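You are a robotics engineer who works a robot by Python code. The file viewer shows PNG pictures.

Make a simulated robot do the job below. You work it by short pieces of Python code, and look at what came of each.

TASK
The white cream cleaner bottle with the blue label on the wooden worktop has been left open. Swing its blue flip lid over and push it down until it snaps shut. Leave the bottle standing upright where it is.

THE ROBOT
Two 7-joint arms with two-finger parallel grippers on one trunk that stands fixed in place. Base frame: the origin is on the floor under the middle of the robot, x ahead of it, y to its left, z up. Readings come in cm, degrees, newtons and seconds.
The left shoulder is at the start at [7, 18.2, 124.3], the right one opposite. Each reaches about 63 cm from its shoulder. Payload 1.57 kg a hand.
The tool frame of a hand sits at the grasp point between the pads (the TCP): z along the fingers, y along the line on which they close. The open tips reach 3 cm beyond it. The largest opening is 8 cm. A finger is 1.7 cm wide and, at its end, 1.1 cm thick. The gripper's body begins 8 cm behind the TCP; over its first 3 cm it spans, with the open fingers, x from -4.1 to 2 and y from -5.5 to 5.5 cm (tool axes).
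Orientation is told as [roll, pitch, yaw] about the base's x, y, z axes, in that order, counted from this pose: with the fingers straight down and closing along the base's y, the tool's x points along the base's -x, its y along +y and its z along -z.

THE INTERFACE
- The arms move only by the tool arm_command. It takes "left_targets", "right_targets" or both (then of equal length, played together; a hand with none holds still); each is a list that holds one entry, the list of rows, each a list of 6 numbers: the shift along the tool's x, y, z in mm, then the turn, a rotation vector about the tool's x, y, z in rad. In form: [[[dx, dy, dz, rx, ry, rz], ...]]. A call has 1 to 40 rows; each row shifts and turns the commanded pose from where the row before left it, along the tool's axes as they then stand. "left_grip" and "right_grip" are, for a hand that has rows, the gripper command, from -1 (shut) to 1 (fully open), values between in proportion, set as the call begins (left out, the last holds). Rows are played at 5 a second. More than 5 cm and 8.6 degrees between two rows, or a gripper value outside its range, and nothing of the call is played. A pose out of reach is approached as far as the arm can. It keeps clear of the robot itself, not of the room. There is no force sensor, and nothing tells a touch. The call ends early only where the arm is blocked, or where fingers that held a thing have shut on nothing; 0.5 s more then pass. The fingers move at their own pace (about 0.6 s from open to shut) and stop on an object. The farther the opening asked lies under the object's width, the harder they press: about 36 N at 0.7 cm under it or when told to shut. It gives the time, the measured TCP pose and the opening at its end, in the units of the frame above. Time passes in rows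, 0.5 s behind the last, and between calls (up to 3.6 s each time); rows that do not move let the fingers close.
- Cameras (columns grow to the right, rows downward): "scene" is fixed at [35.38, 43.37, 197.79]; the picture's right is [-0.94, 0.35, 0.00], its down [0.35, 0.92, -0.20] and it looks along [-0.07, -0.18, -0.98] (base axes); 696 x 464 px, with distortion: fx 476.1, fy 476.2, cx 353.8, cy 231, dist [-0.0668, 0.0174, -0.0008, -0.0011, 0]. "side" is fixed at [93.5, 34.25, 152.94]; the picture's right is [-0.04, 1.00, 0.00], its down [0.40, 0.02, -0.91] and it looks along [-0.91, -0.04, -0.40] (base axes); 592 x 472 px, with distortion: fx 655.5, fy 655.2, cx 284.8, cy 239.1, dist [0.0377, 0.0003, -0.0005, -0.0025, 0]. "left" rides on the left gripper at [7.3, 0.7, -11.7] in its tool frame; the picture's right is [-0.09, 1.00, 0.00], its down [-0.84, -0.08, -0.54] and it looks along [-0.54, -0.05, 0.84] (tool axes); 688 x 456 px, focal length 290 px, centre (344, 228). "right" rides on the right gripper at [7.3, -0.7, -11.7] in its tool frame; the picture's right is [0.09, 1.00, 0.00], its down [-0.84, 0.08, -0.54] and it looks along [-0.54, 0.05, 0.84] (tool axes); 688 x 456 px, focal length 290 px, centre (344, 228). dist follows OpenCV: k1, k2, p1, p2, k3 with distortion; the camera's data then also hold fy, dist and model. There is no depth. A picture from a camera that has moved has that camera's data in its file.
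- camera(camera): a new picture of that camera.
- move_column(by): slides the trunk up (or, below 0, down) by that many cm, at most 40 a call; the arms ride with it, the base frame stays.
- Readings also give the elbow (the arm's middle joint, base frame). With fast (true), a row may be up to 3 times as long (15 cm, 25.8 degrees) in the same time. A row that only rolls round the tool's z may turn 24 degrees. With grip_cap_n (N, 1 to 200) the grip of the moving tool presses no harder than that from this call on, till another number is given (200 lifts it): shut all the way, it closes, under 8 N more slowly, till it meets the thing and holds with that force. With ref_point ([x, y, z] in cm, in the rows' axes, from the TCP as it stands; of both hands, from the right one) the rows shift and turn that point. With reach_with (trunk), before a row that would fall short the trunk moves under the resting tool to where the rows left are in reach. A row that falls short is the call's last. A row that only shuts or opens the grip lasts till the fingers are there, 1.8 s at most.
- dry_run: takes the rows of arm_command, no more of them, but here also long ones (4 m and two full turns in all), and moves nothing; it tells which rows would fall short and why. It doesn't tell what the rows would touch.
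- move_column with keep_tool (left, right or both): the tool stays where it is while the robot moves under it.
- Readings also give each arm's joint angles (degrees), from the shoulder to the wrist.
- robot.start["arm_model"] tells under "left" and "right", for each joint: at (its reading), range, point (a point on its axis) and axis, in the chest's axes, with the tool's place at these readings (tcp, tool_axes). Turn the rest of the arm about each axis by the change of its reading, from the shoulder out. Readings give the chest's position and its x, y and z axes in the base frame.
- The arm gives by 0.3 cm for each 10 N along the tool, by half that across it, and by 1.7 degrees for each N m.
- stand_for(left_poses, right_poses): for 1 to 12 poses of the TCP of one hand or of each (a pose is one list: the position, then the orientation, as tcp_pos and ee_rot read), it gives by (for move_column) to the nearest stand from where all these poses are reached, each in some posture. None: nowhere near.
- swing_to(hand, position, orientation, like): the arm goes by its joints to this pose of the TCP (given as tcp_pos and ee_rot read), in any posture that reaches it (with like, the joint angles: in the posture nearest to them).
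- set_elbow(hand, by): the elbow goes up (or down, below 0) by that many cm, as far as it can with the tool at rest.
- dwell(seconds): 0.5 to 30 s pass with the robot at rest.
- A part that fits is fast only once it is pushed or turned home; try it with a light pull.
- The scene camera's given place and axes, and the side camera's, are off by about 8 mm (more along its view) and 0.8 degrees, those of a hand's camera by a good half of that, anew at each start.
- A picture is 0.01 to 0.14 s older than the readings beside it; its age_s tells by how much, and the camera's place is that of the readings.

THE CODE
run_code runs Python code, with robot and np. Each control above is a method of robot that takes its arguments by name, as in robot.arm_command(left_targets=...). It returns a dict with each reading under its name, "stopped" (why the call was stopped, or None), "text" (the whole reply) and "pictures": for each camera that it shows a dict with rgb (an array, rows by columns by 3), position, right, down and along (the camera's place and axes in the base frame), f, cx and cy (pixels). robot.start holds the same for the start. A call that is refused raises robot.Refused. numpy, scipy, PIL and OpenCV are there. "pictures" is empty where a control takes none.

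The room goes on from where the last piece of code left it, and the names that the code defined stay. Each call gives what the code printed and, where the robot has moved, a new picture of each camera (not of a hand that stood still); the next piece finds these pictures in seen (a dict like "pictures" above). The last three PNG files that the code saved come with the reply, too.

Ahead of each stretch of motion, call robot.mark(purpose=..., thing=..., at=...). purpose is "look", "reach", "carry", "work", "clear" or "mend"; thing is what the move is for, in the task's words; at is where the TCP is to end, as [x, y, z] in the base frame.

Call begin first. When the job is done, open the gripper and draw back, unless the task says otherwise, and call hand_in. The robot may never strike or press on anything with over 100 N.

Request:
begin()

```text
The code runs in /workdir/runs/start0.
time_s: 0.0
left_tcp_pos: [7.57, 39.1, 126.72]
left_ee_rot: [0.0, 0.2, 0.0]
left_opening: 8.02
left_joint angles: [144.7, 6.9, 53.9, 96.4, 32.2, 99.7, 52.7]
left_elbow: [18.11, 22.67, 142.57]
right_tcp_pos: [22.57, 4.4, 130.48]
right_ee_rot: [-0.1, 0.1, 0.0]
right_opening: 7.99
right_joint angles: [142.0, -7.2, -75.5, 61.4, -43.3, 115.1, -93.4]
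right_elbow: [19.58, -13.39, 141.49]
trunk travel left (down, up): [-88.0, 6.0]
chest position: [0.1, 0.16, 124.3]
chest axes: [[1.0, 0.0, -0.0012], [0.0, 1.0, -0.0018], [0.0012, 0.0018, 1.0]]
at 0 s; pictures: scene, right, left, side
```

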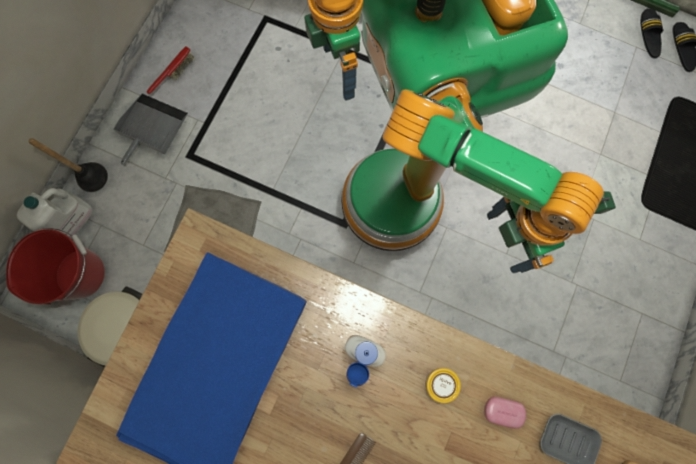

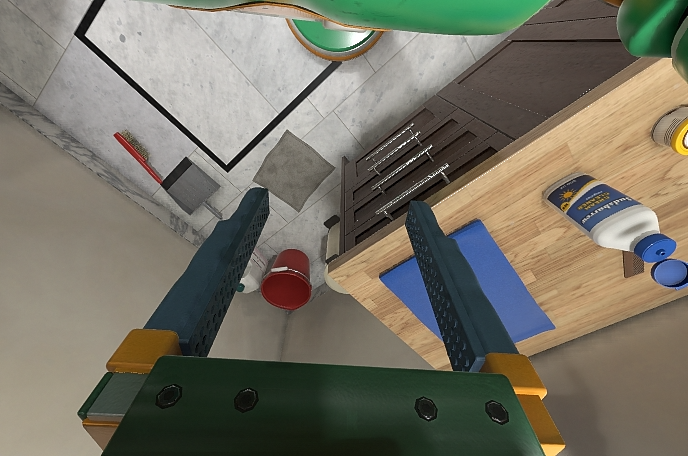

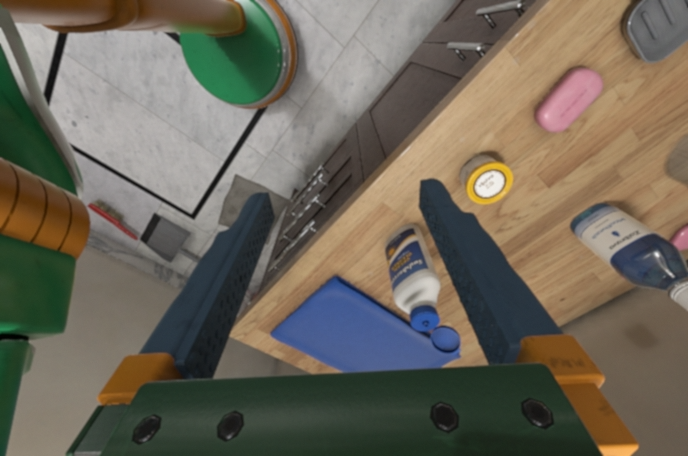

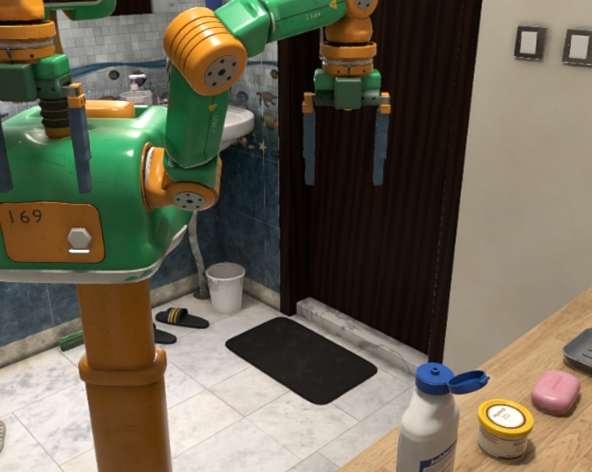

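```python
import cv2, json
from PIL import Image
S=robot.start
print(S.keys())
for k,p in S['pictures'].items():
    print(k,{a:(b if a!='rgb' else b.shape) for a,b in p.items()})
print(S['arm_model'])
def crop(p,box,s,name):
    im=Image.fromarray(np.asarray(p['rgb']).astype(np.uint8)).crop(box)
    im=im.resize((im.width*s,im.height*s),Image.BICUBIC); im.save(name); return im
P=S['pictures']
crop(P['scene'],(325,320,405,400),10,'a.png')
crop(P['side'],(390,345,510,472),8,'b.png')
crop(P['right'],(530,160,688,300),6,'c.png')
```

```text
dict_keys(['stopped', 'text', 'time_s', 'left_tcp_pos', 'left_ee_rot', 'left_opening', 'left_joint angles', 'left_elbow', 'right_tcp_pos', 'right_ee_rot', 'right_opening', 'right_joint angles', 'right_elbow', 'trunk travel left (down, up)', 'chest position', 'chest axes', 'pictures', 'arm_model'])
scene {'position': array([ 35.38,  43.37, 197.79]), 'right': array([-0.936 ,  0.3519,  0.    ]), 'down': array([ 0.3451,  0.9179, -0.1959]), 'along': array([-0.0689, -0.1833, -0.9806]), 'f': 476.1, 'cx': 353.8, 'cy': 231.0, 'fy': 476.2, 'dist': array([-0.0668,  0.0174, -0.0008, -0.0011,  0.    ]), 'model': 'radial', 'age_s': 0.073, 'rgb': (464, 696, 3)}
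right {'position': array([ 15.07,   3.69, 142.31]), 'right': array([-9.160e-02,  9.958e-01,  4.000e-04]), 'down': array([0.8382, 0.0768, 0.5399]), 'along': array([ 0.5376,  0.0498, -0.8418]), 'f': 289.6, 'cx': 344.0, 'cy': 228.0, 'age_s': 0.081, 'rgb': (456, 688, 3)}
left {'position': array([  0.22,  39.77, 138.6 ]), 'right': array([ 0.0926,  0.9957, -0.0019]), 'down': array([ 0.8376, -0.0769,  0.541 ]), 'along': array([ 0.5385, -0.0517, -0.8411]), 'f': 289.6, 'cx': 344.0, 'cy': 228.0, 'age_s': 0.07, 'rgb': (456, 688, 3)}
side {'position': array([ 93.5 ,  34.25, 152.94]), 'right': array([-0.0412,  0.9991,  0.    ]), 'down': array([ 0.4039,  0.0167, -0.9147]), 'along': array([-0.9139, -0.0377, -0.4042]), 'f': 655.5, 'cx': 284.8, 'cy': 239.1, 'fy': 655.2, 'dist': array([ 0.0377,  0.0003, -0.0005, -0.0025,  0.    ]), 'model': 'radial', 'age_s': 0.081, 'rgb': (472, 592, 3)}
{'left': {'at': [144.75, 6.94, 53.92, 96.37, 32.2, 99.66, 52.69], 'range': [[-66.0, 170.0], [-23.0, 147.0], [-147.0, 147.0], [2.0, 144.0], [-164.0, 164.0], [-115.0, 115.0], [-172.0, 172.0]], 'point': [[6.85, 12.76, 0.01], [6.85, 17.98, 0.02], [10.6, 18.76, 5.34], [18.14, 22.38, 18.33], [15.42, 27.9, 21.29], [7.23, 38.65, 23.61], [7.24, 38.66, 18.11]], 'axis': [[0.0, -1.0, -0.0018], [-0.8173, -0.001, 0.5762], [-0.572, -0.1193, -0.8115], [-0.6196, -0.5855, 0.5228], [0.5977, -0.7837, -0.1693], [-0.7954, -0.6061, -0.0028], [-0.0014, -0.0028, 1.0]], 'slides': [False, False, False, False, False, False, False], 'tcp': [7.26, 38.71, 2.61], 'tool_axes': [[-1.0, 0.0, -0.0014], [0.0, 1.0, 0.0028], [0.0014, 0.0028, -1.0]]}, 'right': {'at': [142.02, -7.23, -75.51, 61.36, -43.31, 115.12, -93.38], 'range': [[-66.0, 170.0], [-23.0, 147.0], [-147.0, 147.0], [2.0, 144.0], [-164.0, 164.0], [-115.0, 115.0], [-172.0, 172.0]],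 'point': [[6.85, -13.2, -0.04], [6.85, -18.42, -0.04], [10.84, -17.61, 5.09], [19.55, -13.56, 17.19], [21.39, -8.52, 21.42], [22.12, 3.85, 27.27], [22.12, 3.87, 21.77]], 'axis': [[0.0, -1.0, -0.0018], [0.7889, 0.0011, -0.6145], [0.6096, 0.1245, 0.7829], [-0.7445, -0.2493, 0.6193], [0.0532, 0.9026, 0.4272], [-0.9982, 0.0594, -0.0012], [0.0014, 0.0029, -1.0]], 'slides': [False, False, False, False, False, False, False], 'tcp': [22.14, 3.92, 6.27], 'tool_axes': [[-1.0, 0.0004, -0.0014], [0.0004, 1.0, 0.0029], [0.0014, 0.0029, -1.0]]}}
at 0 s; pictures: a.png, b.png, c.png
```

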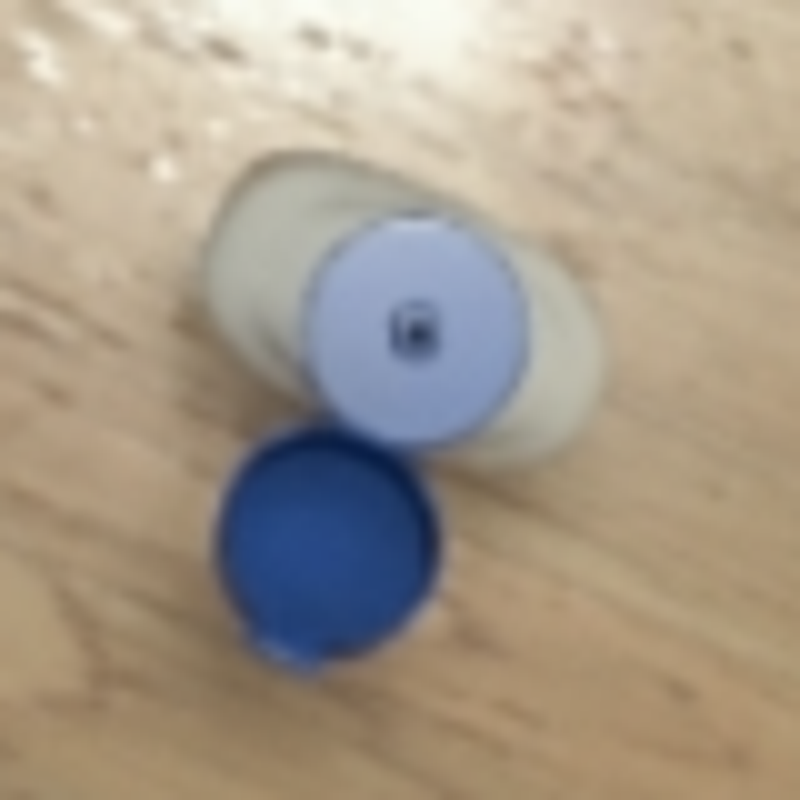

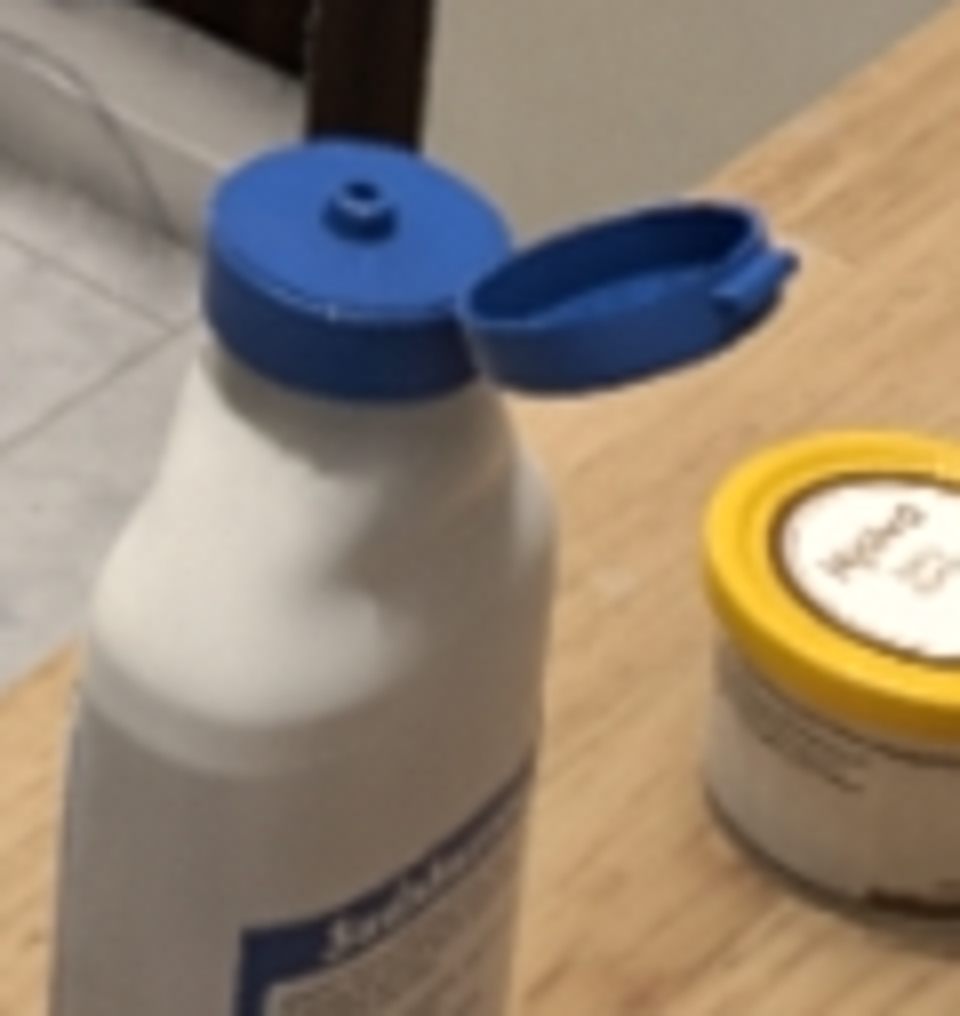

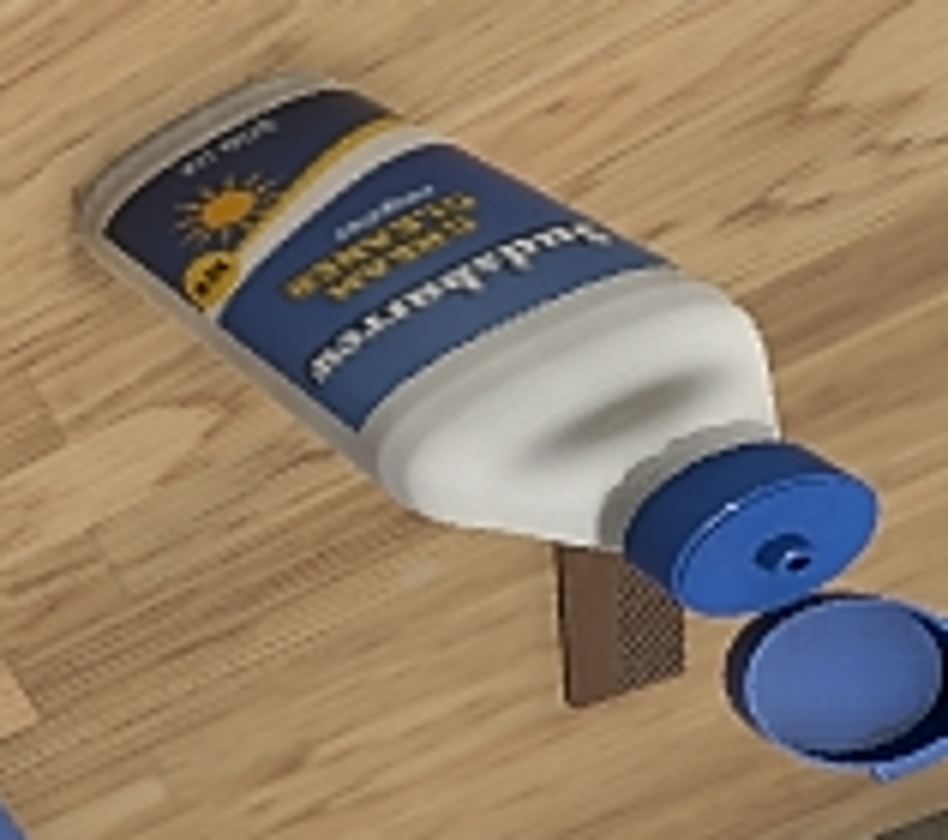

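```python
def ray(p,u,v):
    fy=p.get('fy',p['f'])
    K=np.array([[p['f'],0,p['cx']],[0,fy,p['cy']],[0,0,1.]])
    d=p.get('dist',None)
    q=cv2.undistortPoints(np.array([[[u,v]]],float),K,None if d is None else np.array(d,float))[0,0]
    r=q[0]*np.array(p['right'])+q[1]*np.array(p['down'])+np.array(p['along'])
    return np.array(p['position'],float),r/np.linalg.norm(r)
def proj(p,X):
    X=np.atleast_2d(np.array(X,float))-np.array(p['position'])
    c=np.stack([X@p['right'],X@p['down'],X@p['along']],1)
    fy=p.get('fy',p['f'])
    K=np.array([[p['f'],0,p['cx']],[0,fy,p['cy']],[0,0,1.]])
    d=p.get('dist',None)
    return cv2.projectPoints(c,np.zeros(3),np.zeros(3),K,None if d is None else np.array(d,float))[0][:,0]
def tri(rs):
    A=np.zeros((3,3));b=np.zeros(3)
    for o,d in rs:
        M=np.eye(3)-np.outer(d,d);A+=M;b+=M@o
    X=np.linalg.solve(A,b)
    return X,[round(float(np.linalg.norm(np.cross(X-o,d))),2) for o,d in rs]
def onz(p,u,v,z):
    o,d=ray(p,u,v);return o+d*(z-o[2])/d[2]
crop(P['left'],(370,215,480,365),7,'a.png')
crop(P['left'],(445,135,535,215),8,'b.png')
crop(P['scene'],(415,355,535,440),8,'c.png')
```

```text
at 0 s; pictures: a.png, b.png, c.png
```

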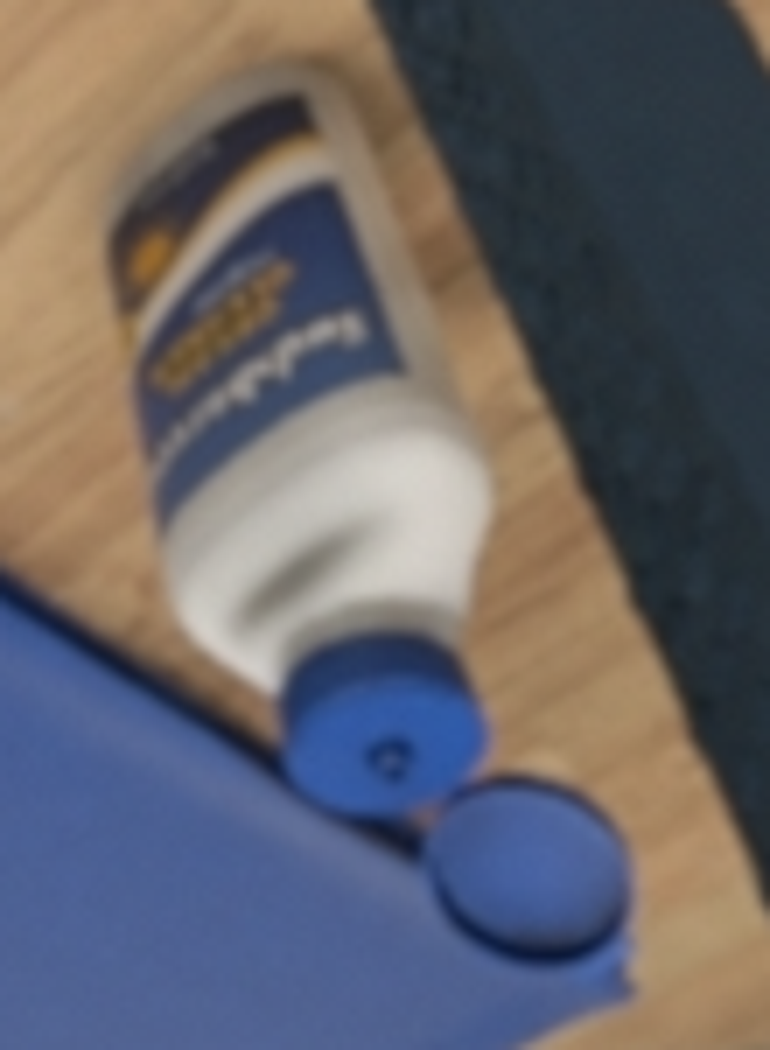

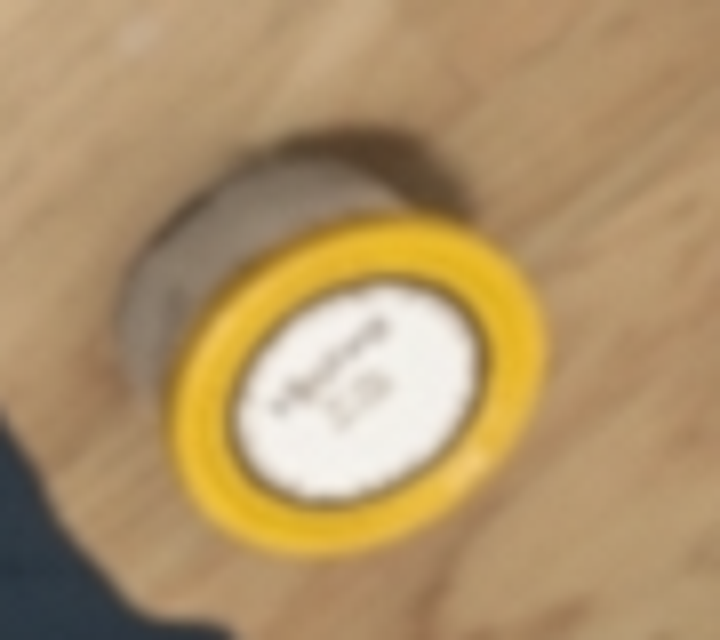

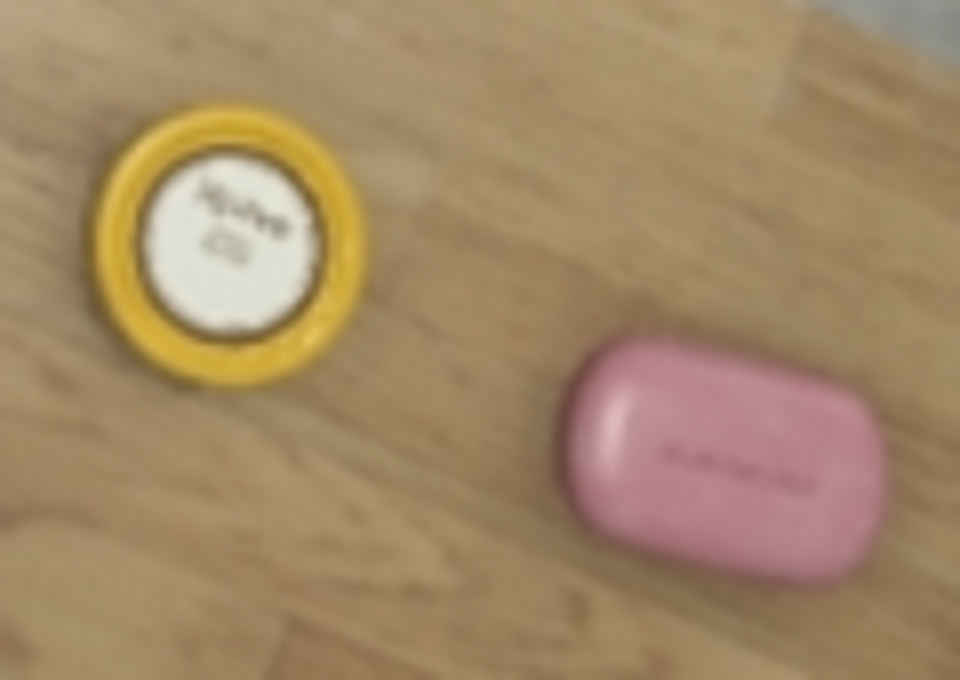

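```python
def uv(x0,y0,s,X,Y): return (x0+X/s-0.5,y0+Y/s-0.5)
obs={
'spout':{'scene':uv(325,320,10,416,333),'side':uv(390,345,8,361,190),'right':uv(530,160,6,795,560),'left':uv(370,215,7,392,764)},
'tab':{'scene':uv(325,320,10,285,660),'side':uv(390,345,8,765,278),'left':uv(370,215,7,612,985)},
'lidc':{'scene':uv(325,320,10,329,543),'side':uv(390,345,8,612,266),'right':uv(530,160,6,848,682),'left':uv(370,215,7,529,870)},
'jar':{'scene':uv(415,355,8,230,243),'left':uv(445,135,8,359,390),'side':(505.5,415.5)},
'soap':{'scene':(505.5,412),'left':(571,100),'side':(556,388)},
'corner':{'scene':(188,208),'right':(326,264),'left':(230,335)},
'towelA':{'scene':(206,253),'right':(379,277),'left':(271,333)},
'towelB':{'scene':(306,300),'right':(479,219),'left':(335,277)},
'towelC':{'scene':(118,436),'right':(555,327)},
}
for k,o in obs.items():
    X,e=tri([ray(P[c],*o[c]) for c in o]);print(k,X.round(2),dict(zip(o,e)))
import itertools
o=obs['spout']
for a,b in itertools.combinations(o,2): print(a,b,tri([ray(P[c],*o[c]) for c in (a,b)]))
```

```text
spout [ 34.65  48.1  111.76] {'scene': 0.55, 'side': 0.46, 'right': 0.14, 'left': 0.24}
tab [ 38.88  52.25 113.89] {'scene': 0.48, 'side': 0.4, 'left': 0.09}
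lidc [ 37.33  50.81 112.47] {'scene': 0.59, 'side': 0.55, 'right': 0.25, 'left': 0.25}
jar [21.72 61.07 95.72] {'scene': 0.6, 'left': 0.36, 'side': 0.4}
soap [10.9  71.81 92.67] {'scene': 0.67, 'left': 0.56, 'side': 0.39}
corner [62.17  3.56 88.31] {'scene': 0.59, 'right': 1.51, 'left': 1.12}
towelA [60.91 15.97 90.97] {'scene': 0.48, 'right': 0.27, 'left': 0.65}
towelB [43.17 34.09 91.11] {'scene': 0.31, 'right': 0.18, 'left': 0.38}
towelC [ 73.71  51.77 103.48] {'scene': 10.89, 'right': 10.89}
scene side (array([ 34.92934036,  48.10160427, 112.3652478 ]), [0.4, 0.4])
scene right (array([ 34.96902267,  48.57277293, 111.26527936]), [0.03, 0.03])
scene left (array([ 35.03432763,  48.37555559, 111.14424219]), [0.19, 0.19])
side right (array([ 34.49218205,  47.73206927, 111.98514313]), [0.11, 0.11])
side left (array([ 34.13559395,  47.91809353, 111.85653692]), [0.04, 0.04])
right left (array([ 34.69671746,  48.10785848, 111.5208888 ]), [0.08, 0.08])
at 0 s; pictures: none, as the robot has not moved
```

```python
crop(P['side'],(285,60,405,195),7,'a.png')
crop(P['scene'],(475,185,585,285),8,'b.png')
crop(P['left'],(0,0,688,456),2,'c.png')
from scipy.spatial.transform import Rotation as Rot
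R0=np.array([[-1,0,0],[0,1,0],[0,0,-1.]])
def Rof(rpy): return Rot.from_euler('xyz',rpy,degrees=True).as_matrix()@R0
def rpyof(R): return Rot.from_matrix(R@R0.T).as_euler('xyz',degrees=True)
for hnd in('left','right'):
    p=np.array(S[hnd+'_tcp_pos']);R=Rof(S[hnd+'_ee_rot'])
    for s in(-1,1):
        X=p+R@np.array([0,s*4.55,3]);print(hnd,s,X.round(2),proj(P['side'],X).round(1),proj(P['scene'],X).round(1),proj(P[hnd],X).round(1))
print('other bottle',onz(P['left'],595,228,90.3))
print('base',onz(P['right'],*uv(530,160,6,80,215),90.3),onz(P['right'],*uv(530,160,6,180,120),90.3),onz(P['right'],*uv(530,160,6,300,72),90.3))
print('base',onz(P['left'],*uv(370,215,7,112,215),90.3),onz(P['left'],*uv(370,215,7,200,110),90.3),onz(P['left'],*uv(370,215,7,330,75),90.3))
```

```text
left -1 [  7.56  34.55 123.72] [[312.7 181.2]] [[496.2 211.2]] [[266.3 202. ]]
left 1 [  7.56  43.65 123.72] [[379.  182.1]] [[519.2 263.7]] [[425.4 188.8]]
right -1 [ 22.56  -0.16 127.49] [[ 12.3 187.6]] [[333.6  45.4]] [[263.7 192.2]]
right 1 [ 22.56   8.94 127.47] [[ 91.  189.1]] [[353.   92.6]] [[422.4 205.1]]
other bottle [35.68260104 86.26689364 90.3       ]
base [36.98002983 45.46467746 90.3       ] [33.43479621 47.10656525 90.3       ] [31.52661384 50.08509308 90.3       ]
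base [36.12550371 44.92782862 90.3       ] [32.64967204 47.47775161 90.3       ] [31.80113492 51.10944974 90.3       ]
at 0 s; pictures: a.png, b.png, c.png
```

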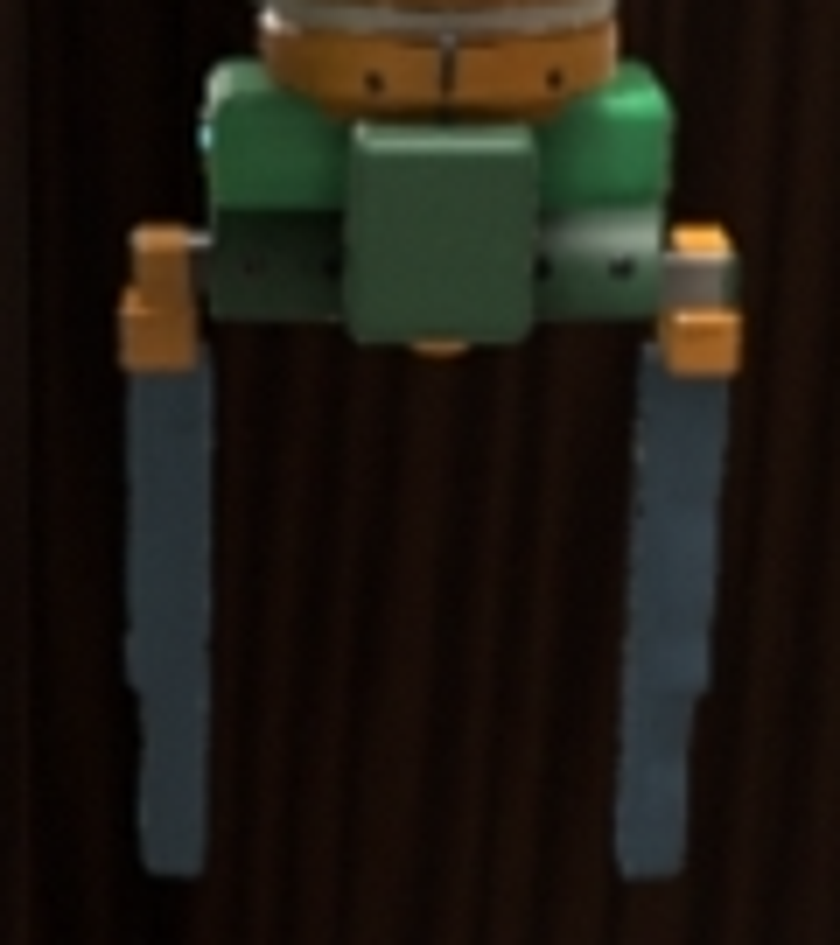

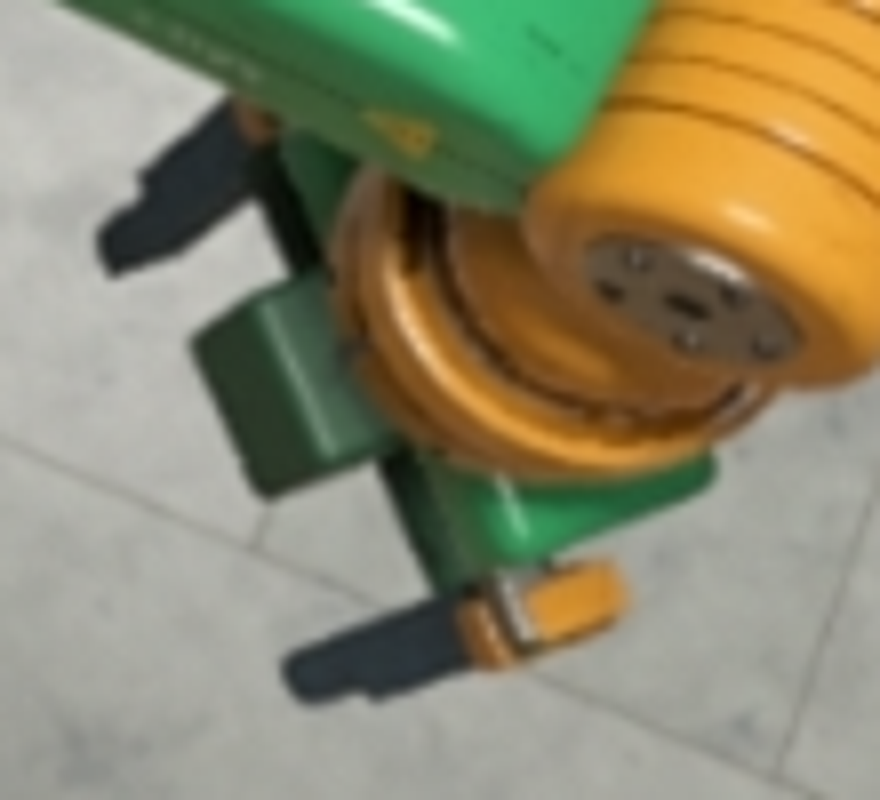

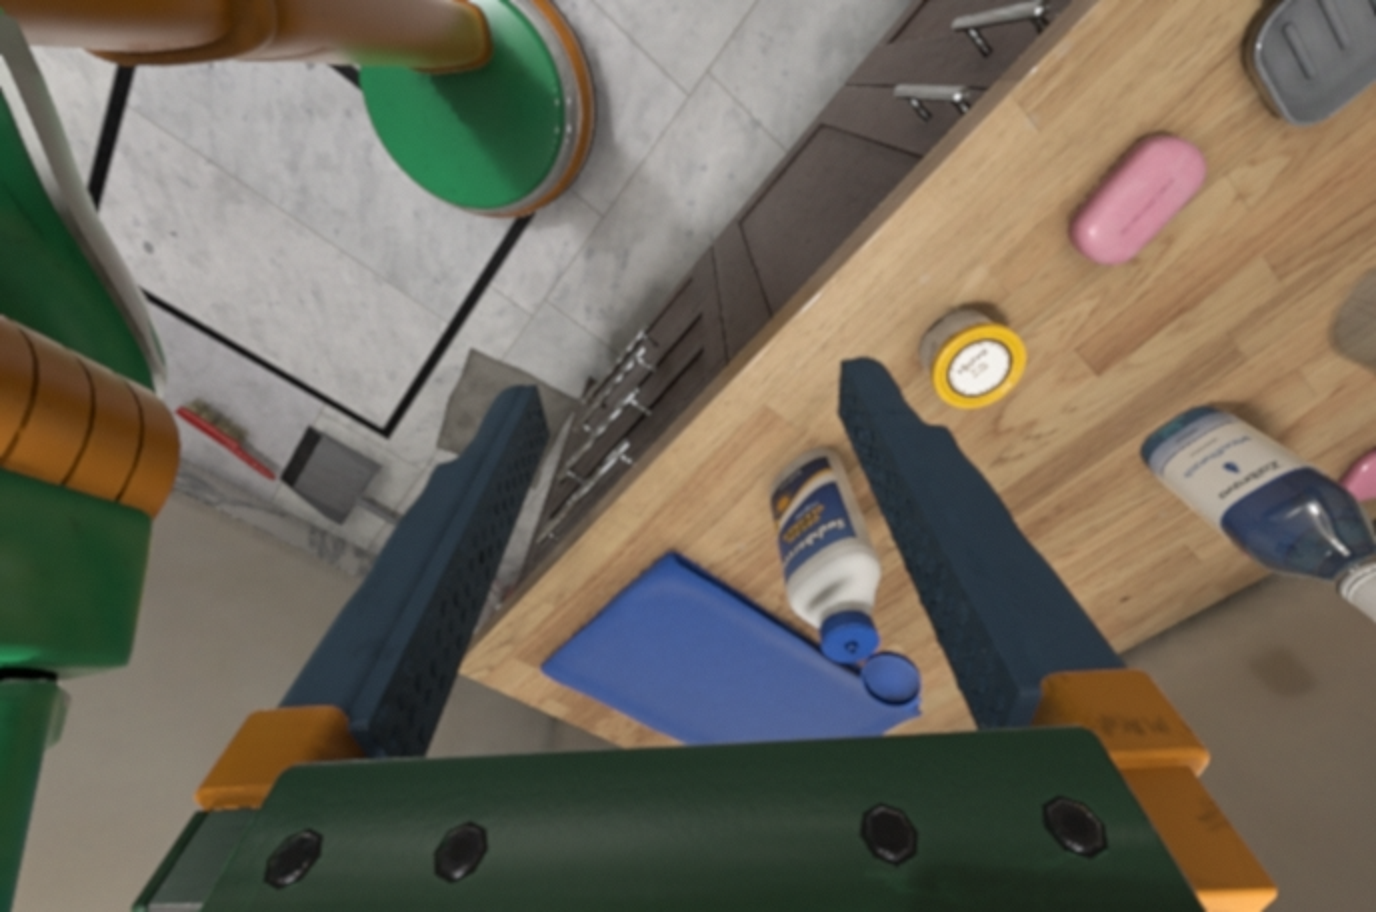

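```python
from scipy.optimize import least_squares
def adj(p,d):
    q=dict(p);A=np.array([p['right'],p['down'],p['along']]).T
    q['position']=np.array(p['position'])+A@d[:3]
    B=A@Rot.from_rotvec(np.radians(d[3:])).as_matrix()
    q['right'],q['down'],q['along']=B.T
    return q
cams=['scene','side','left','right']
def tip(hnd,s): return np.array(S[hnd+'_tcp_pos'])+Rof(S[hnd+'_ee_rot'])@np.array([0,s*4.55,3])
known=[('side',tip('left',-1)+[.4,0,0],uv(285,60,7,173,879),1),('side',tip('left',1)+[.4,0,0],uv(285,60,7,650,881),1),
('scene',tip('left',-1)+[.4,0,0],uv(475,185,8,103,252),1),('scene',tip('left',1)+[.4,0,0],uv(475,185,8,287,682),1),
('side',tip('right',1)+[.4,0,0],(85,192),1.5),('side',tip('right',-1)+[.4,0,0],(6,192),2),('scene',tip('right',1)+[.2,.5,0],(349,98.5),2)]
capTop={'scene':[uv(325,320,10,*q) for q in [(415,214),(500,252),(530,330),(497,412),(410,447),(335,410),(304,335),(337,248)]],
'side':[uv(390,345,8,*q) for q in [(207,220),(245,160),(335,138),(440,162),(505,230),(400,317),(332,313),(255,282)]],
'right':[uv(530,160,6,*q) for q in [(674,580),(732,508),(810,473),(872,495),(870,545),(810,595),(730,617)]],
'left':[uv(370,215,7,*q) for q in [(287,762),(320,700),(410,670),(470,693),(486,740),(440,798),(360,820),(305,800)]]}
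lidRim={'scene':[uv(325,320,10,*q) for q in [(217,540),(250,458),(330,426),(412,462),(442,545),(405,625)]],
'side':[uv(390,345,8,*q) for q in [(462,305),(520,248),(610,212),(700,199),(760,218),(690,283),(600,318),(510,329)]],
'right':[uv(530,160,6,*q) for q in [(724,670),(770,612),(850,592),(925,612),(765,742),(840,772)]],
'left':[uv(370,215,7,*q) for q in [(421,850),(450,793),(520,772),(600,806),(634,880),(545,968),(460,935)]]}
capBot={'side':[uv(390,345,8,*q) for q in [(204,310),(250,365),(350,400),(440,393)]],'right':[uv(530,160,6,*q) for q in [(624,540),(680,470),(770,440)]],'left':[uv(370,215,7,*q) for q in [(310,655),(390,630),(440,643)]]}
lidTop={'side':[uv(390,345,8,*q) for q in [(500,383),(560,395),(650,380),(735,342)]]}
th=np.linspace(0,2*np.pi,361)
ez=np.array([0,0,1.])
def model(m,phi=None):
    c=m[:3];Rc,az,ph,hr,hz,ch,lt=m[3:10]
    if phi is not None: ph=phi
    u=np.array([np.cos(np.radians(az)),np.sin(np.radians(az)),0]);h=np.cross(u,ez)
    H=c+hr*u+hz*ez;f=np.radians(ph)
    r=-np.cos(f)*u+np.sin(f)*ez;n=np.sin(f)*u+np.cos(f)*ez
    circ=lambda C,a,b:C+Rc*(np.outer(np.cos(th),a)+np.outer(np.sin(th),b))
    return dict(capTop=circ(c,u,h),capBot=circ(c-ch*ez,u,h),lidRim=circ(H+hr*r-hz*n,r,h),lidTop=circ(H+hr*r+(lt-hz)*n,r,h))
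sets=dict(capTop=capTop,lidRim=lidRim,capBot=capBot,lidTop=lidTop)
pts=['jar','soap','towelA','towelB']
def dcurve(C,q):
    i=np.argmin(np.linalg.norm(C[:-1]-q,axis=1));t=C[i+1]-C[i];t/=np.linalg.norm(t)+1e-12;w=np.array(q)-C[i]
    return t[0]*w[1]-t[1]*w[0]
def res(x):
    D=x[:24].reshape(4,6);m=x[24:35];Xs=x[35:].reshape(-1,3)
    C={c:adj(P[c],D[i]) for i,c in enumerate(cams)};r=[]
    for i in range(4):
        k=1 if i<2 else .55
        r+=list(D[i]/(k*np.array([.5,.5,.8,.5,.5,.5])))
    for c,X,q,s in known: r+=list((proj(C[c],X)[0]-q)/s)
    for k,X in zip(pts,Xs):
        for c,q in obs[k].items(): r+=list((proj(C[c],X)[0]-q)/(0.6 if k=='jar' else 2))
    for c,q in obs['spout'].items(): r+=list((proj(C[c],m[:3]+m[10]*ez)[0]-q)/.4)
    M=model(m)
    for k,o in sets.items():
        for c,qs in o.items():
            cc=proj(C[c],M[k]);r+=[dcurve(cc,q)/.5 for q in qs]
    r.append(m[7]/.2)
    return np.array(r)
x0=np.r_[np.zeros(24),[34.65,48.1,111.3,2,45,160,2.05,0,1.4,1,.45],np.concatenate([tri([ray(P[c],*obs[k][c]) for c in obs[k]])[0] for k in pts])]
sol=least_squares(res,x0,diff_step=None,x_scale=1.0)
D=sol.x[:24].reshape(4,6);m=sol.x[24:35]
print(D.round(2));print(m.round(2));print(sol.x[35:].reshape(-1,3).round(2),sol.cost,len(sol.fun))
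print(np.sqrt(np.diag(np.linalg.inv(sol.jac.T@sol.jac)))[24:35].round(2))
C={c:adj(P[c],D[i]) for i,c in enumerate(cams)}
for z in (105,):
    for q in [(205,260),(603,380),(400,178),(300,400),(520,465),(290,152)]:
        X=onz(C['scene'],*uv(325,320,10,*q),z)-m[:3];u=np.array([np.cos(np.radians(m[4])),np.sin(np.radians(m[4])),0]);h=np.cross(u,ez);print(q,round(X@u,2),round(X@h,2))
```

```text
[[ 0.05 -0.59 -0.15  0.15  0.61  0.18]
 [ 0.24  0.34  0.44  0.48  0.1   0.03]
 [ 0.2   0.01  0.21  0.06  0.09  0.1 ]
 [ 0.15 -0.2  -0.35  0.01  0.33 -0.38]]
[3.3910e+01 4.8140e+01 1.1154e+02 2.0400e+00 4.4610e+01 1.4963e+02
 1.9700e+00 1.1000e-01 1.2600e+00 1.8400e+00 5.0000e-01]
[[21.12 61.01 96.24]
 [10.38 71.76 93.28]
 [59.37 16.31 92.11]
 [41.91 34.07 92.29]] 116.12845147491963 143
[0.15 0.12 0.17 0.01 0.43 0.72 0.02 0.02 0.03 0.04 0.04]
(205, 260) 0.65 3.87
(603, 380) -0.44 -3.97
(400, 178) -2.29 1.11
(300, 400) 2.28 1.13
(520, 465) 1.65 -3.17
(290, 152) -1.87 3.23
at 0 s; pictures: none, as the robot has not moved
```

```python
np.set_printoptions(suppress=True,linewidth=160)
x1=sol.x.copy();x1[33]=0.8;x1[29]=155;x1[31]=0
sol=least_squares(res,x1,loss='soft_l1')
D=sol.x[:24].reshape(4,6);m=sol.x[24:35]
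print(D.round(2));print(m.round(2));print(sol.x[35:].reshape(-1,3).round(2),sol.cost);print(sol.fun.round(1))
C={c:adj(P[c],D[i]) for i,c in enumerate(cams)}
from PIL import ImageDraw
def over(p,box,s,curves,name=None):
    im=Image.fromarray(np.asarray(p['rgb']).astype(np.uint8)).crop(box);im=im.resize((im.width*s,im.height*s),Image.BICUBIC)
    d=ImageDraw.Draw(im)
    for cv in curves:
        q=(proj(p,cv)+.5-np.array(box[:2]))*s
        d.line([tuple(a) for a in q],fill=(255,0,0),width=1)
    if name: im.save(name)
    return im
M=list(model(m).values())
over(C['side'],(400,350,500,410),10,M,'a.png');over(C['right'],(620,220,688,300),10,M,'b.png');over(C['left'],(400,295,470,365),10,M,'c.png')
```

```text
[[ 0.06 -0.65 -0.16  0.1   0.6   0.14]
 [ 0.13  0.09  0.41  0.3   0.18  0.14]
 [ 0.15 -0.04  0.1   0.02  0.07 -0.07]
 [ 0.11 -0.13 -0.31  0.01  0.35 -0.5 ]]
[ 33.9   48.13 111.52   2.03  45.49 148.49   2.     0.1    1.28   0.88   0.51]
[[21.08 61.05 96.09]
 [10.3  71.85 93.01]
 [59.37 16.33 92.2 ]
 [41.93 34.06 92.29]] 39.44533737905923
[ 0.1 -1.3 -0.2  0.2  1.2  0.3  0.3  0.2  0.5  0.6  0.4  0.3  0.6 -0.1  0.2  0.1  0.3 -0.3  0.4 -0.5 -0.7  0.   1.3 -1.8  0.4 -0.4 -0.9  0.   0.5  0.6  0.5
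 -0.8  0.3  0.7 -0.1 -0.1 -0.9  1.1  0.1  0.5 -0.1  0.  -0.2 -0.   0.3  0.4 -0.7 -0.   0.2 -0.3  0.3  0.2 -0.5 -0.1  0.2  0.4 -0.   0.1  0.1  0.1 -0.1 -0.1
 -0.  -0.1  0.3  1.  -0.5  1.1  0.4  1.  -0.1 -0.2 -0.1  0.1  0.2  0.7  0.7  0.4  0.4  1.2 -0.1 -0.1  1.8 -0.1 -0.7 -0.5  1.6  1.1 -0.7  1.2 -1.1 -0.6  0.6
  0.5  0.  -1.8 -0.6  1.2 -0.3 -2.4 -1.8 -0.8  1.2  0.7  0.2  1.1  0.1  1.5 -1.4 -1.8 -0.9  0.4  0.  -0.3  0.9 -4.2 -2.1 -0.3  0.9 -0.9 -1.5  0.1 -0.6 -1.9
 -2.2 -0.1 -0.2 -0.3  0.6 -0.6 -1.  -0.6  0.6 -0.4 -0.4  1.8  1.2  1.5  3.   0.4 -0.9 -0.4  0.5]
at 0 s; pictures: a.png, b.png, c.png
```

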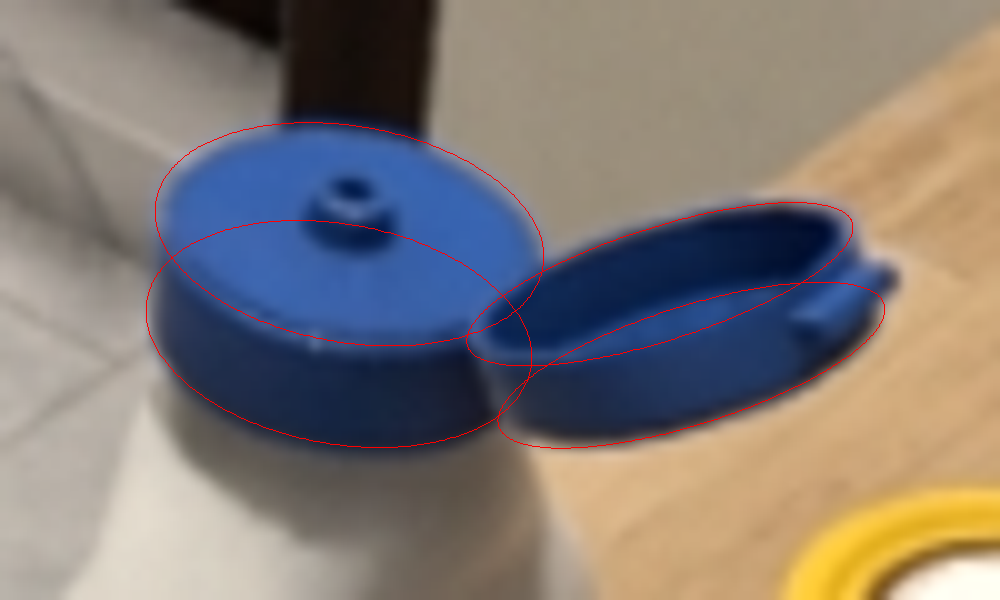

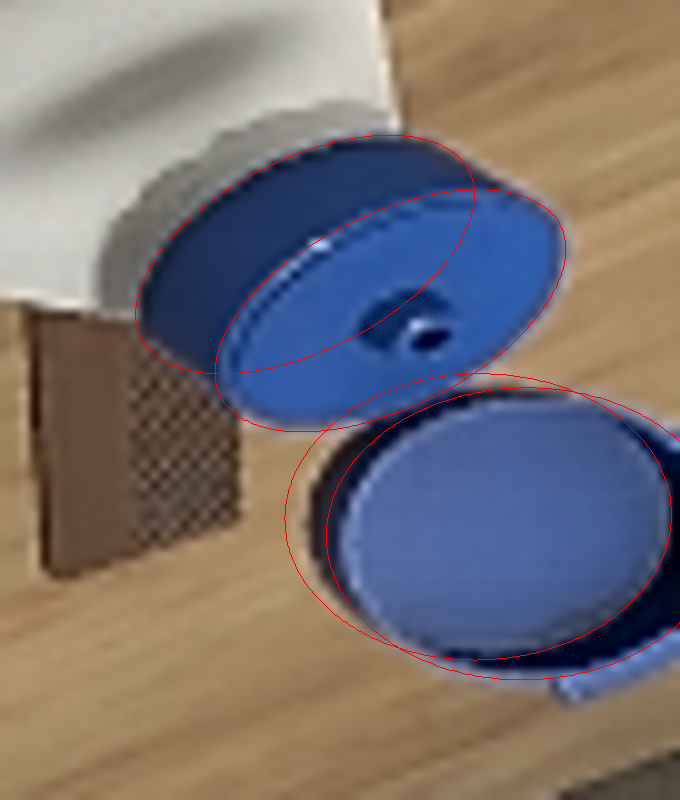

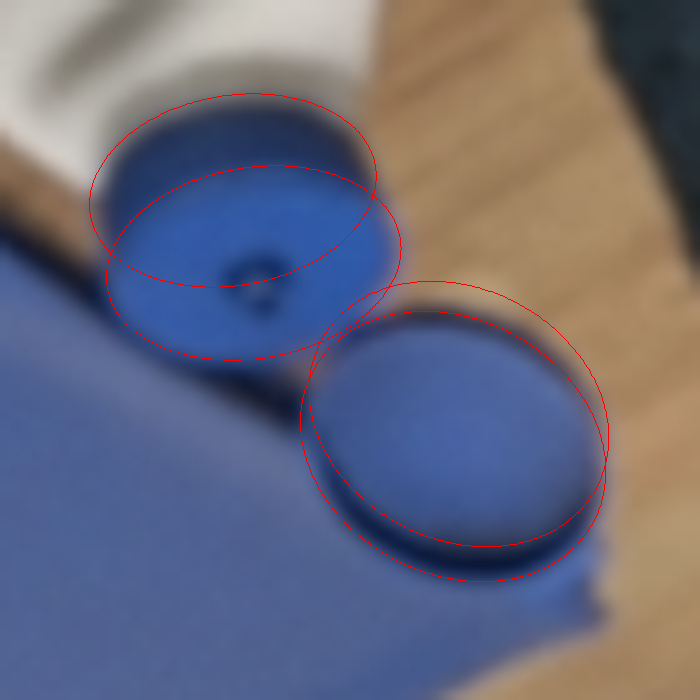

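```python
c0=np.array([34.0,48.13,111.5]);az=np.radians(45.3)
U=np.array([np.cos(az),np.sin(az),0]);Hh=np.cross(U,ez)
def W(u,h,z): return c0+u*U+h*Hh+z*ez
def L(X): X=np.asarray(X)-c0; return np.stack([X@U,X@Hh,X@ez],-1)
def Rtool(zu,zh,ya):
    # fingers along (zu,zh,down); closing line near horizontal azimuth ya (deg from U toward -Hh)
    z=zu*U+zh*Hh-np.sqrt(1-zu*zu-zh*zh)*ez
    y=np.cos(np.radians(ya))*U-np.sin(np.radians(ya))*Hh
    y=y-z*(y@z);y/=np.linalg.norm(y)
    return np.stack([np.cross(y,z),y,z],1)
# lid surface points (r,h,n)
a=np.linspace(0,2*np.pi,120,endpoint=False)
LP=np.concatenate([np.stack([2+rr*np.cos(a),rr*np.sin(a),np.full_like(a,nn)],1) for rr,nn in [(2,-.1),(2,.2),(2,.5)]+[(q,.78) for q in np.arange(2,0,-.1)]]+[np.array([[r,h,n] for r in(4.1,4.35) for h in np.linspace(-.7,.7,9) for n in(.45,.7)])])
def lidpts(phi,off):
    f=np.radians(phi);r=-np.cos(f)*U+np.sin(f)*ez;n=np.sin(f)*U+np.cos(f)*ez
    return W(2,0,.1)+off+np.outer(LP[:,0],r)+np.outer(LP[:,1],Hh)+np.outer(LP[:,2],n)
def sdbox(q,c,hs,rd=.2):
    d=np.abs(q-c)-(np.array(hs)-rd)
    return np.linalg.norm(np.maximum(d,0),axis=-1)+np.minimum(d.max(-1),0)-rd
def sdf(X,T,R):
    q=(X-T)@R
    return np.minimum(sdbox(q,[0,0,-2.5],[.85,1.1,2.5]),sdbox(q,[0,0,-7.5],[.85,1.5,3.6]))
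def sim(path,off=np.zeros(3),verbose=False,phi=149.):
    worst=0;prev=None;out=[]
    for k,(T,R) in enumerate(path):
        p0=phi
        while phi>0 and sdf(lidpts(phi,off),T,R).min()<0: phi-=.25
        X=lidpts(phi,off);d=sdf(X,T,R);i=d.argmin();x=X[i]
        nu=np.array([sdf(x+e*1e-3,T,R)-sdf(x-e*1e-3,T,R) for e in np.eye(3)]);nu/=np.linalg.norm(nu)
        Hx=W(2,0,.1)+off;tq=lambda F:np.cross(x-Hx,F)@Hh
        ratio=np.nan;t1=np.nan
        if prev is not None and phi<p0:
            vf=x-(prev[0]+prev[1]@((x-T)@R));vl=np.cross(Hh,x-Hx);vl=vl*(vf@nu)/(vl@nu)
            s=vf-vl;F=nu+.9*s/(np.linalg.norm(s)+.02);t1=tq(F)
            ratio=(np.cross(x-W(-2,0,-20.5),F)@Hh)/t1
        out.append((phi,d[i],tq(nu),t1,ratio))
        if verbose: print(k,L(T).round(1),'phi',phi,'gap %.2f'%d[i],'lid',LP[i].round(1),'fing',((x-T)@R).round(1),'nu',L(nu+c0).round(2),'lev %.1f %.1f ratio %.1f'%(tq(nu),t1,ratio),'wr %.1f'%np.linalg.norm(T-24*R[:,2]-[6.95,18.14,124.3]))
        prev=(T,R)
    return np.array(out)
from scipy.interpolate import PchipInterpolator,CubicSpline
def mkpath(keys,n):
    keys=np.array(keys,float);sp=CubicSpline(np.arange(len(keys)),keys,bc_type='natural')
    return [(W(*k[:3]),Rtool(*k[3:])) for k in sp(np.linspace(0,len(keys)-1,n*(len(keys)-1)+1))]
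keys=[(7.6,-0.4,-1.3,.56,.69,38),
      (6.9,-0.1,1.0,.52,.70,35),
      (5.4,0.2,2.7,.43,.69,29),
      (3.6,0.3,3.5,.33,.62,21),
      (1.8,0.3,3.5,.24,.46,13),
      (0.6,0.2,2.8,.19,.26,6),
      (0.2,0.1,1.9,.17,.08,0)]
path=mkpath(keys,4);o=sim(path,verbose=True)
```

```text
0 [ 7.6 -0.4 -1.3] phi 149.0 gap 0.10 lid [ 2.5 -1.9  0.5] fing [-0.6 -1.5 -3.9] nu [-0.12  0.93 -0.34] lev -0.7 nan ratio nan wr 39.4
1 [ 7.5 -0.3 -0.7] phi 143.75 gap 0.00 lid [ 3.2 -1.6  0.8] fing [-0.7 -1.1 -3.2] nu [-0.78  0.63  0.01] lev 1.0 3.1 ratio 5.9 wr 39.4
2 [ 7.3 -0.3 -0.1] phi 136.25 gap 0.00 lid [ 3.3 -1.5  0.8] fing [-0.6 -1.1 -3.1] nu [-0.79  0.61 -0.01] lev 1.4 3.6 ratio 5.8 wr 39.4
3 [ 7.1 -0.2  0.5] phi 130.0 gap 0.01 lid [ 3.3 -1.5  0.8] fing [-0.3 -1.1 -3. ] nu [-0.8   0.6  -0.01] lev 1.6 3.7 ratio 5.8 wr 39.4
4 [ 6.9 -0.1  1. ] phi 123.5 gap 0.00 lid [ 3.3 -1.6  0.8] fing [ 0.1 -1.1 -3. ] nu [-0.81  0.59 -0.01] lev 1.8 3.6 ratio 5.9 wr 39.5
5 [ 6.6 -0.   1.5] phi 116.0 gap 0.01 lid [ 3.1 -1.7  0.8] fing [ 0.5 -1.1 -3. ] nu [-0.82  0.58 -0.01] lev 2.0 3.5 ratio 6.3 wr 39.6
6 [6.2 0.1 2. ] phi 108.75 gap 0.00 lid [ 3.2 -1.6  0.8] fing [ 0.7 -1.1 -2.8] nu [-0.87  0.46 -0.18] lev 2.1 3.9 ratio 6.9 wr 39.7
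7 [5.8 0.1 2.4] phi 102.75 gap 0.00 lid [ 3.4 -1.4  0.8] fing [ 0.6 -1.1 -2.6] nu [-0.84  0.54 -0.02] lev 2.6 3.7 ratio 6.2 wr 39.9
8 [5.4 0.2 2.7] phi 97.25 gap 0.00 lid [ 3.6 -1.3  0.8] fing [ 0.7 -1.1 -2.4] nu [-0.89  0.41 -0.17] lev 2.9 4.3 ratio 6.5 wr 40.0
9 [5.  0.2 3. ] phi 92.25 gap 0.00 lid [ 3.7 -1.1  0.8] fing [ 0.7 -1.1 -2.2] nu [-0.91  0.36 -0.2 ] lev 3.1 4.5 ratio 6.5 wr 40.2
10 [4.5 0.3 3.2] phi 87.25 gap 0.01 lid [ 3.7 -1.   0.8] fing [ 0.8 -1.1 -2. ] nu [-0.89  0.08 -0.45] lev 3.1 5.0 ratio 6.5 wr 40.3
11 [4.1 0.3 3.4] phi 82.25 gap 0.01 lid [ 3.8 -0.8  0.8] fing [ 0.7 -1.1 -1.8] nu [-0.93  0.23 -0.27] lev 3.6 4.7 ratio 6.6 wr 40.3
12 [3.6 0.3 3.5] phi 77.25 gap 0.00 lid [ 3.9 -0.7  0.8] fing [ 0.7 -1.1 -1.6] nu [-0.93  0.11 -0.34] lev 3.7 4.8 ratio 6.6 wr 40.4
13 [3.1 0.3 3.6] phi 71.75 gap 0.01 lid [ 3.9 -0.6  0.8] fing [ 0.7 -1.1 -1.4] nu [-0.94  0.05 -0.34] lev 3.9 4.6 ratio 6.8 wr 40.4
14 [2.7 0.3 3.6] phi 65.25 gap 0.01 lid [3.1 0.  0.8] fing [ 0.7 -1.1 -0.2] nu [-0.94 -0.02 -0.35] lev 3.2 3.5 ratio 8.3 wr 40.3
15 [2.2 0.3 3.6] phi 58.25 gap 0.00 lid [3.1 0.  0.8] fing [ 0.7 -1.1 -0.1] nu [-0.72  0.11 -0.68] lev 2.9 4.0 ratio 7.3 wr 40.2
16 [1.8 0.3 3.5] phi 51.75 gap 0.00 lid [ 3.2 -0.1  0.8] fing [ 0.7 -1.1 -0.1] nu [-0.68  0.08 -0.73] lev 3.0 4.0 ratio 7.0 wr 40.1
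17 [1.4 0.3 3.4] phi 45.75 gap 0.00 lid [ 3.3 -0.1  0.8] fing [ 0.7 -1.1 -0.1] nu [-0.7   0.03 -0.71] lev 3.3 3.9 ratio 7.0 wr 39.9
18 [1.1 0.3 3.2] phi 40.25 gap 0.01 lid [ 3.4 -0.2  0.8] fing [ 0.7 -1.1 -0.1] nu [-0.78 -0.05 -0.62] lev 3.5 3.4 ratio 7.4 wr 39.7
19 [0.8 0.2 3. ] phi 35.25 gap 0.01 lid [ 3.4 -0.3  0.8] fing [ 0.7 -1.  -0.1] nu [-0.59 -0.08 -0.8 ] lev 3.4 3.5 ratio 5.7 wr 39.5
20 [0.6 0.2 2.8] phi 30.75 gap 0.01 lid [ 3.4 -0.4  0.8] fing [ 0.7 -1.  -0.1] nu [-0.48 -0.11 -0.87] lev 3.3 3.2 ratio 4.0 wr 39.3
21 [0.4 0.2 2.6] phi 26.75 gap 0.01 lid [ 3.3 -0.4  0.8] fing [ 0.7 -1.  -0.1] nu [-0.48 -0.17 -0.86] lev 3.3 2.8 ratio 2.0 wr 39.2
22 [0.3 0.1 2.4] phi 23.25 gap 0.00 lid [ 3.2 -0.5  0.8] fing [ 0.7 -1.  -0. ] nu [-0.14 -0.07 -0.99] lev 2.9 2.1 ratio -4.0 wr 39.0
23 [0.3 0.1 2.1] phi 19.5 gap 0.00 lid [ 3.2 -0.5  0.8] fing [ 0.7 -1.  -0. ] nu [-0.33 -0.13 -0.93] lev 3.2 2.6 ratio -2.0 wr 38.9
24 [0.2 0.1 1.9] phi 15.75 gap 0.01 lid [ 3.1 -0.5  0.8] fing [ 0.7 -1.   0. ] nu [-0.1   0.03 -0.99] lev 2.9 2.2 ratio -4.9 wr 38.8
at 0 s; pictures: none, as the robot has not moved
```

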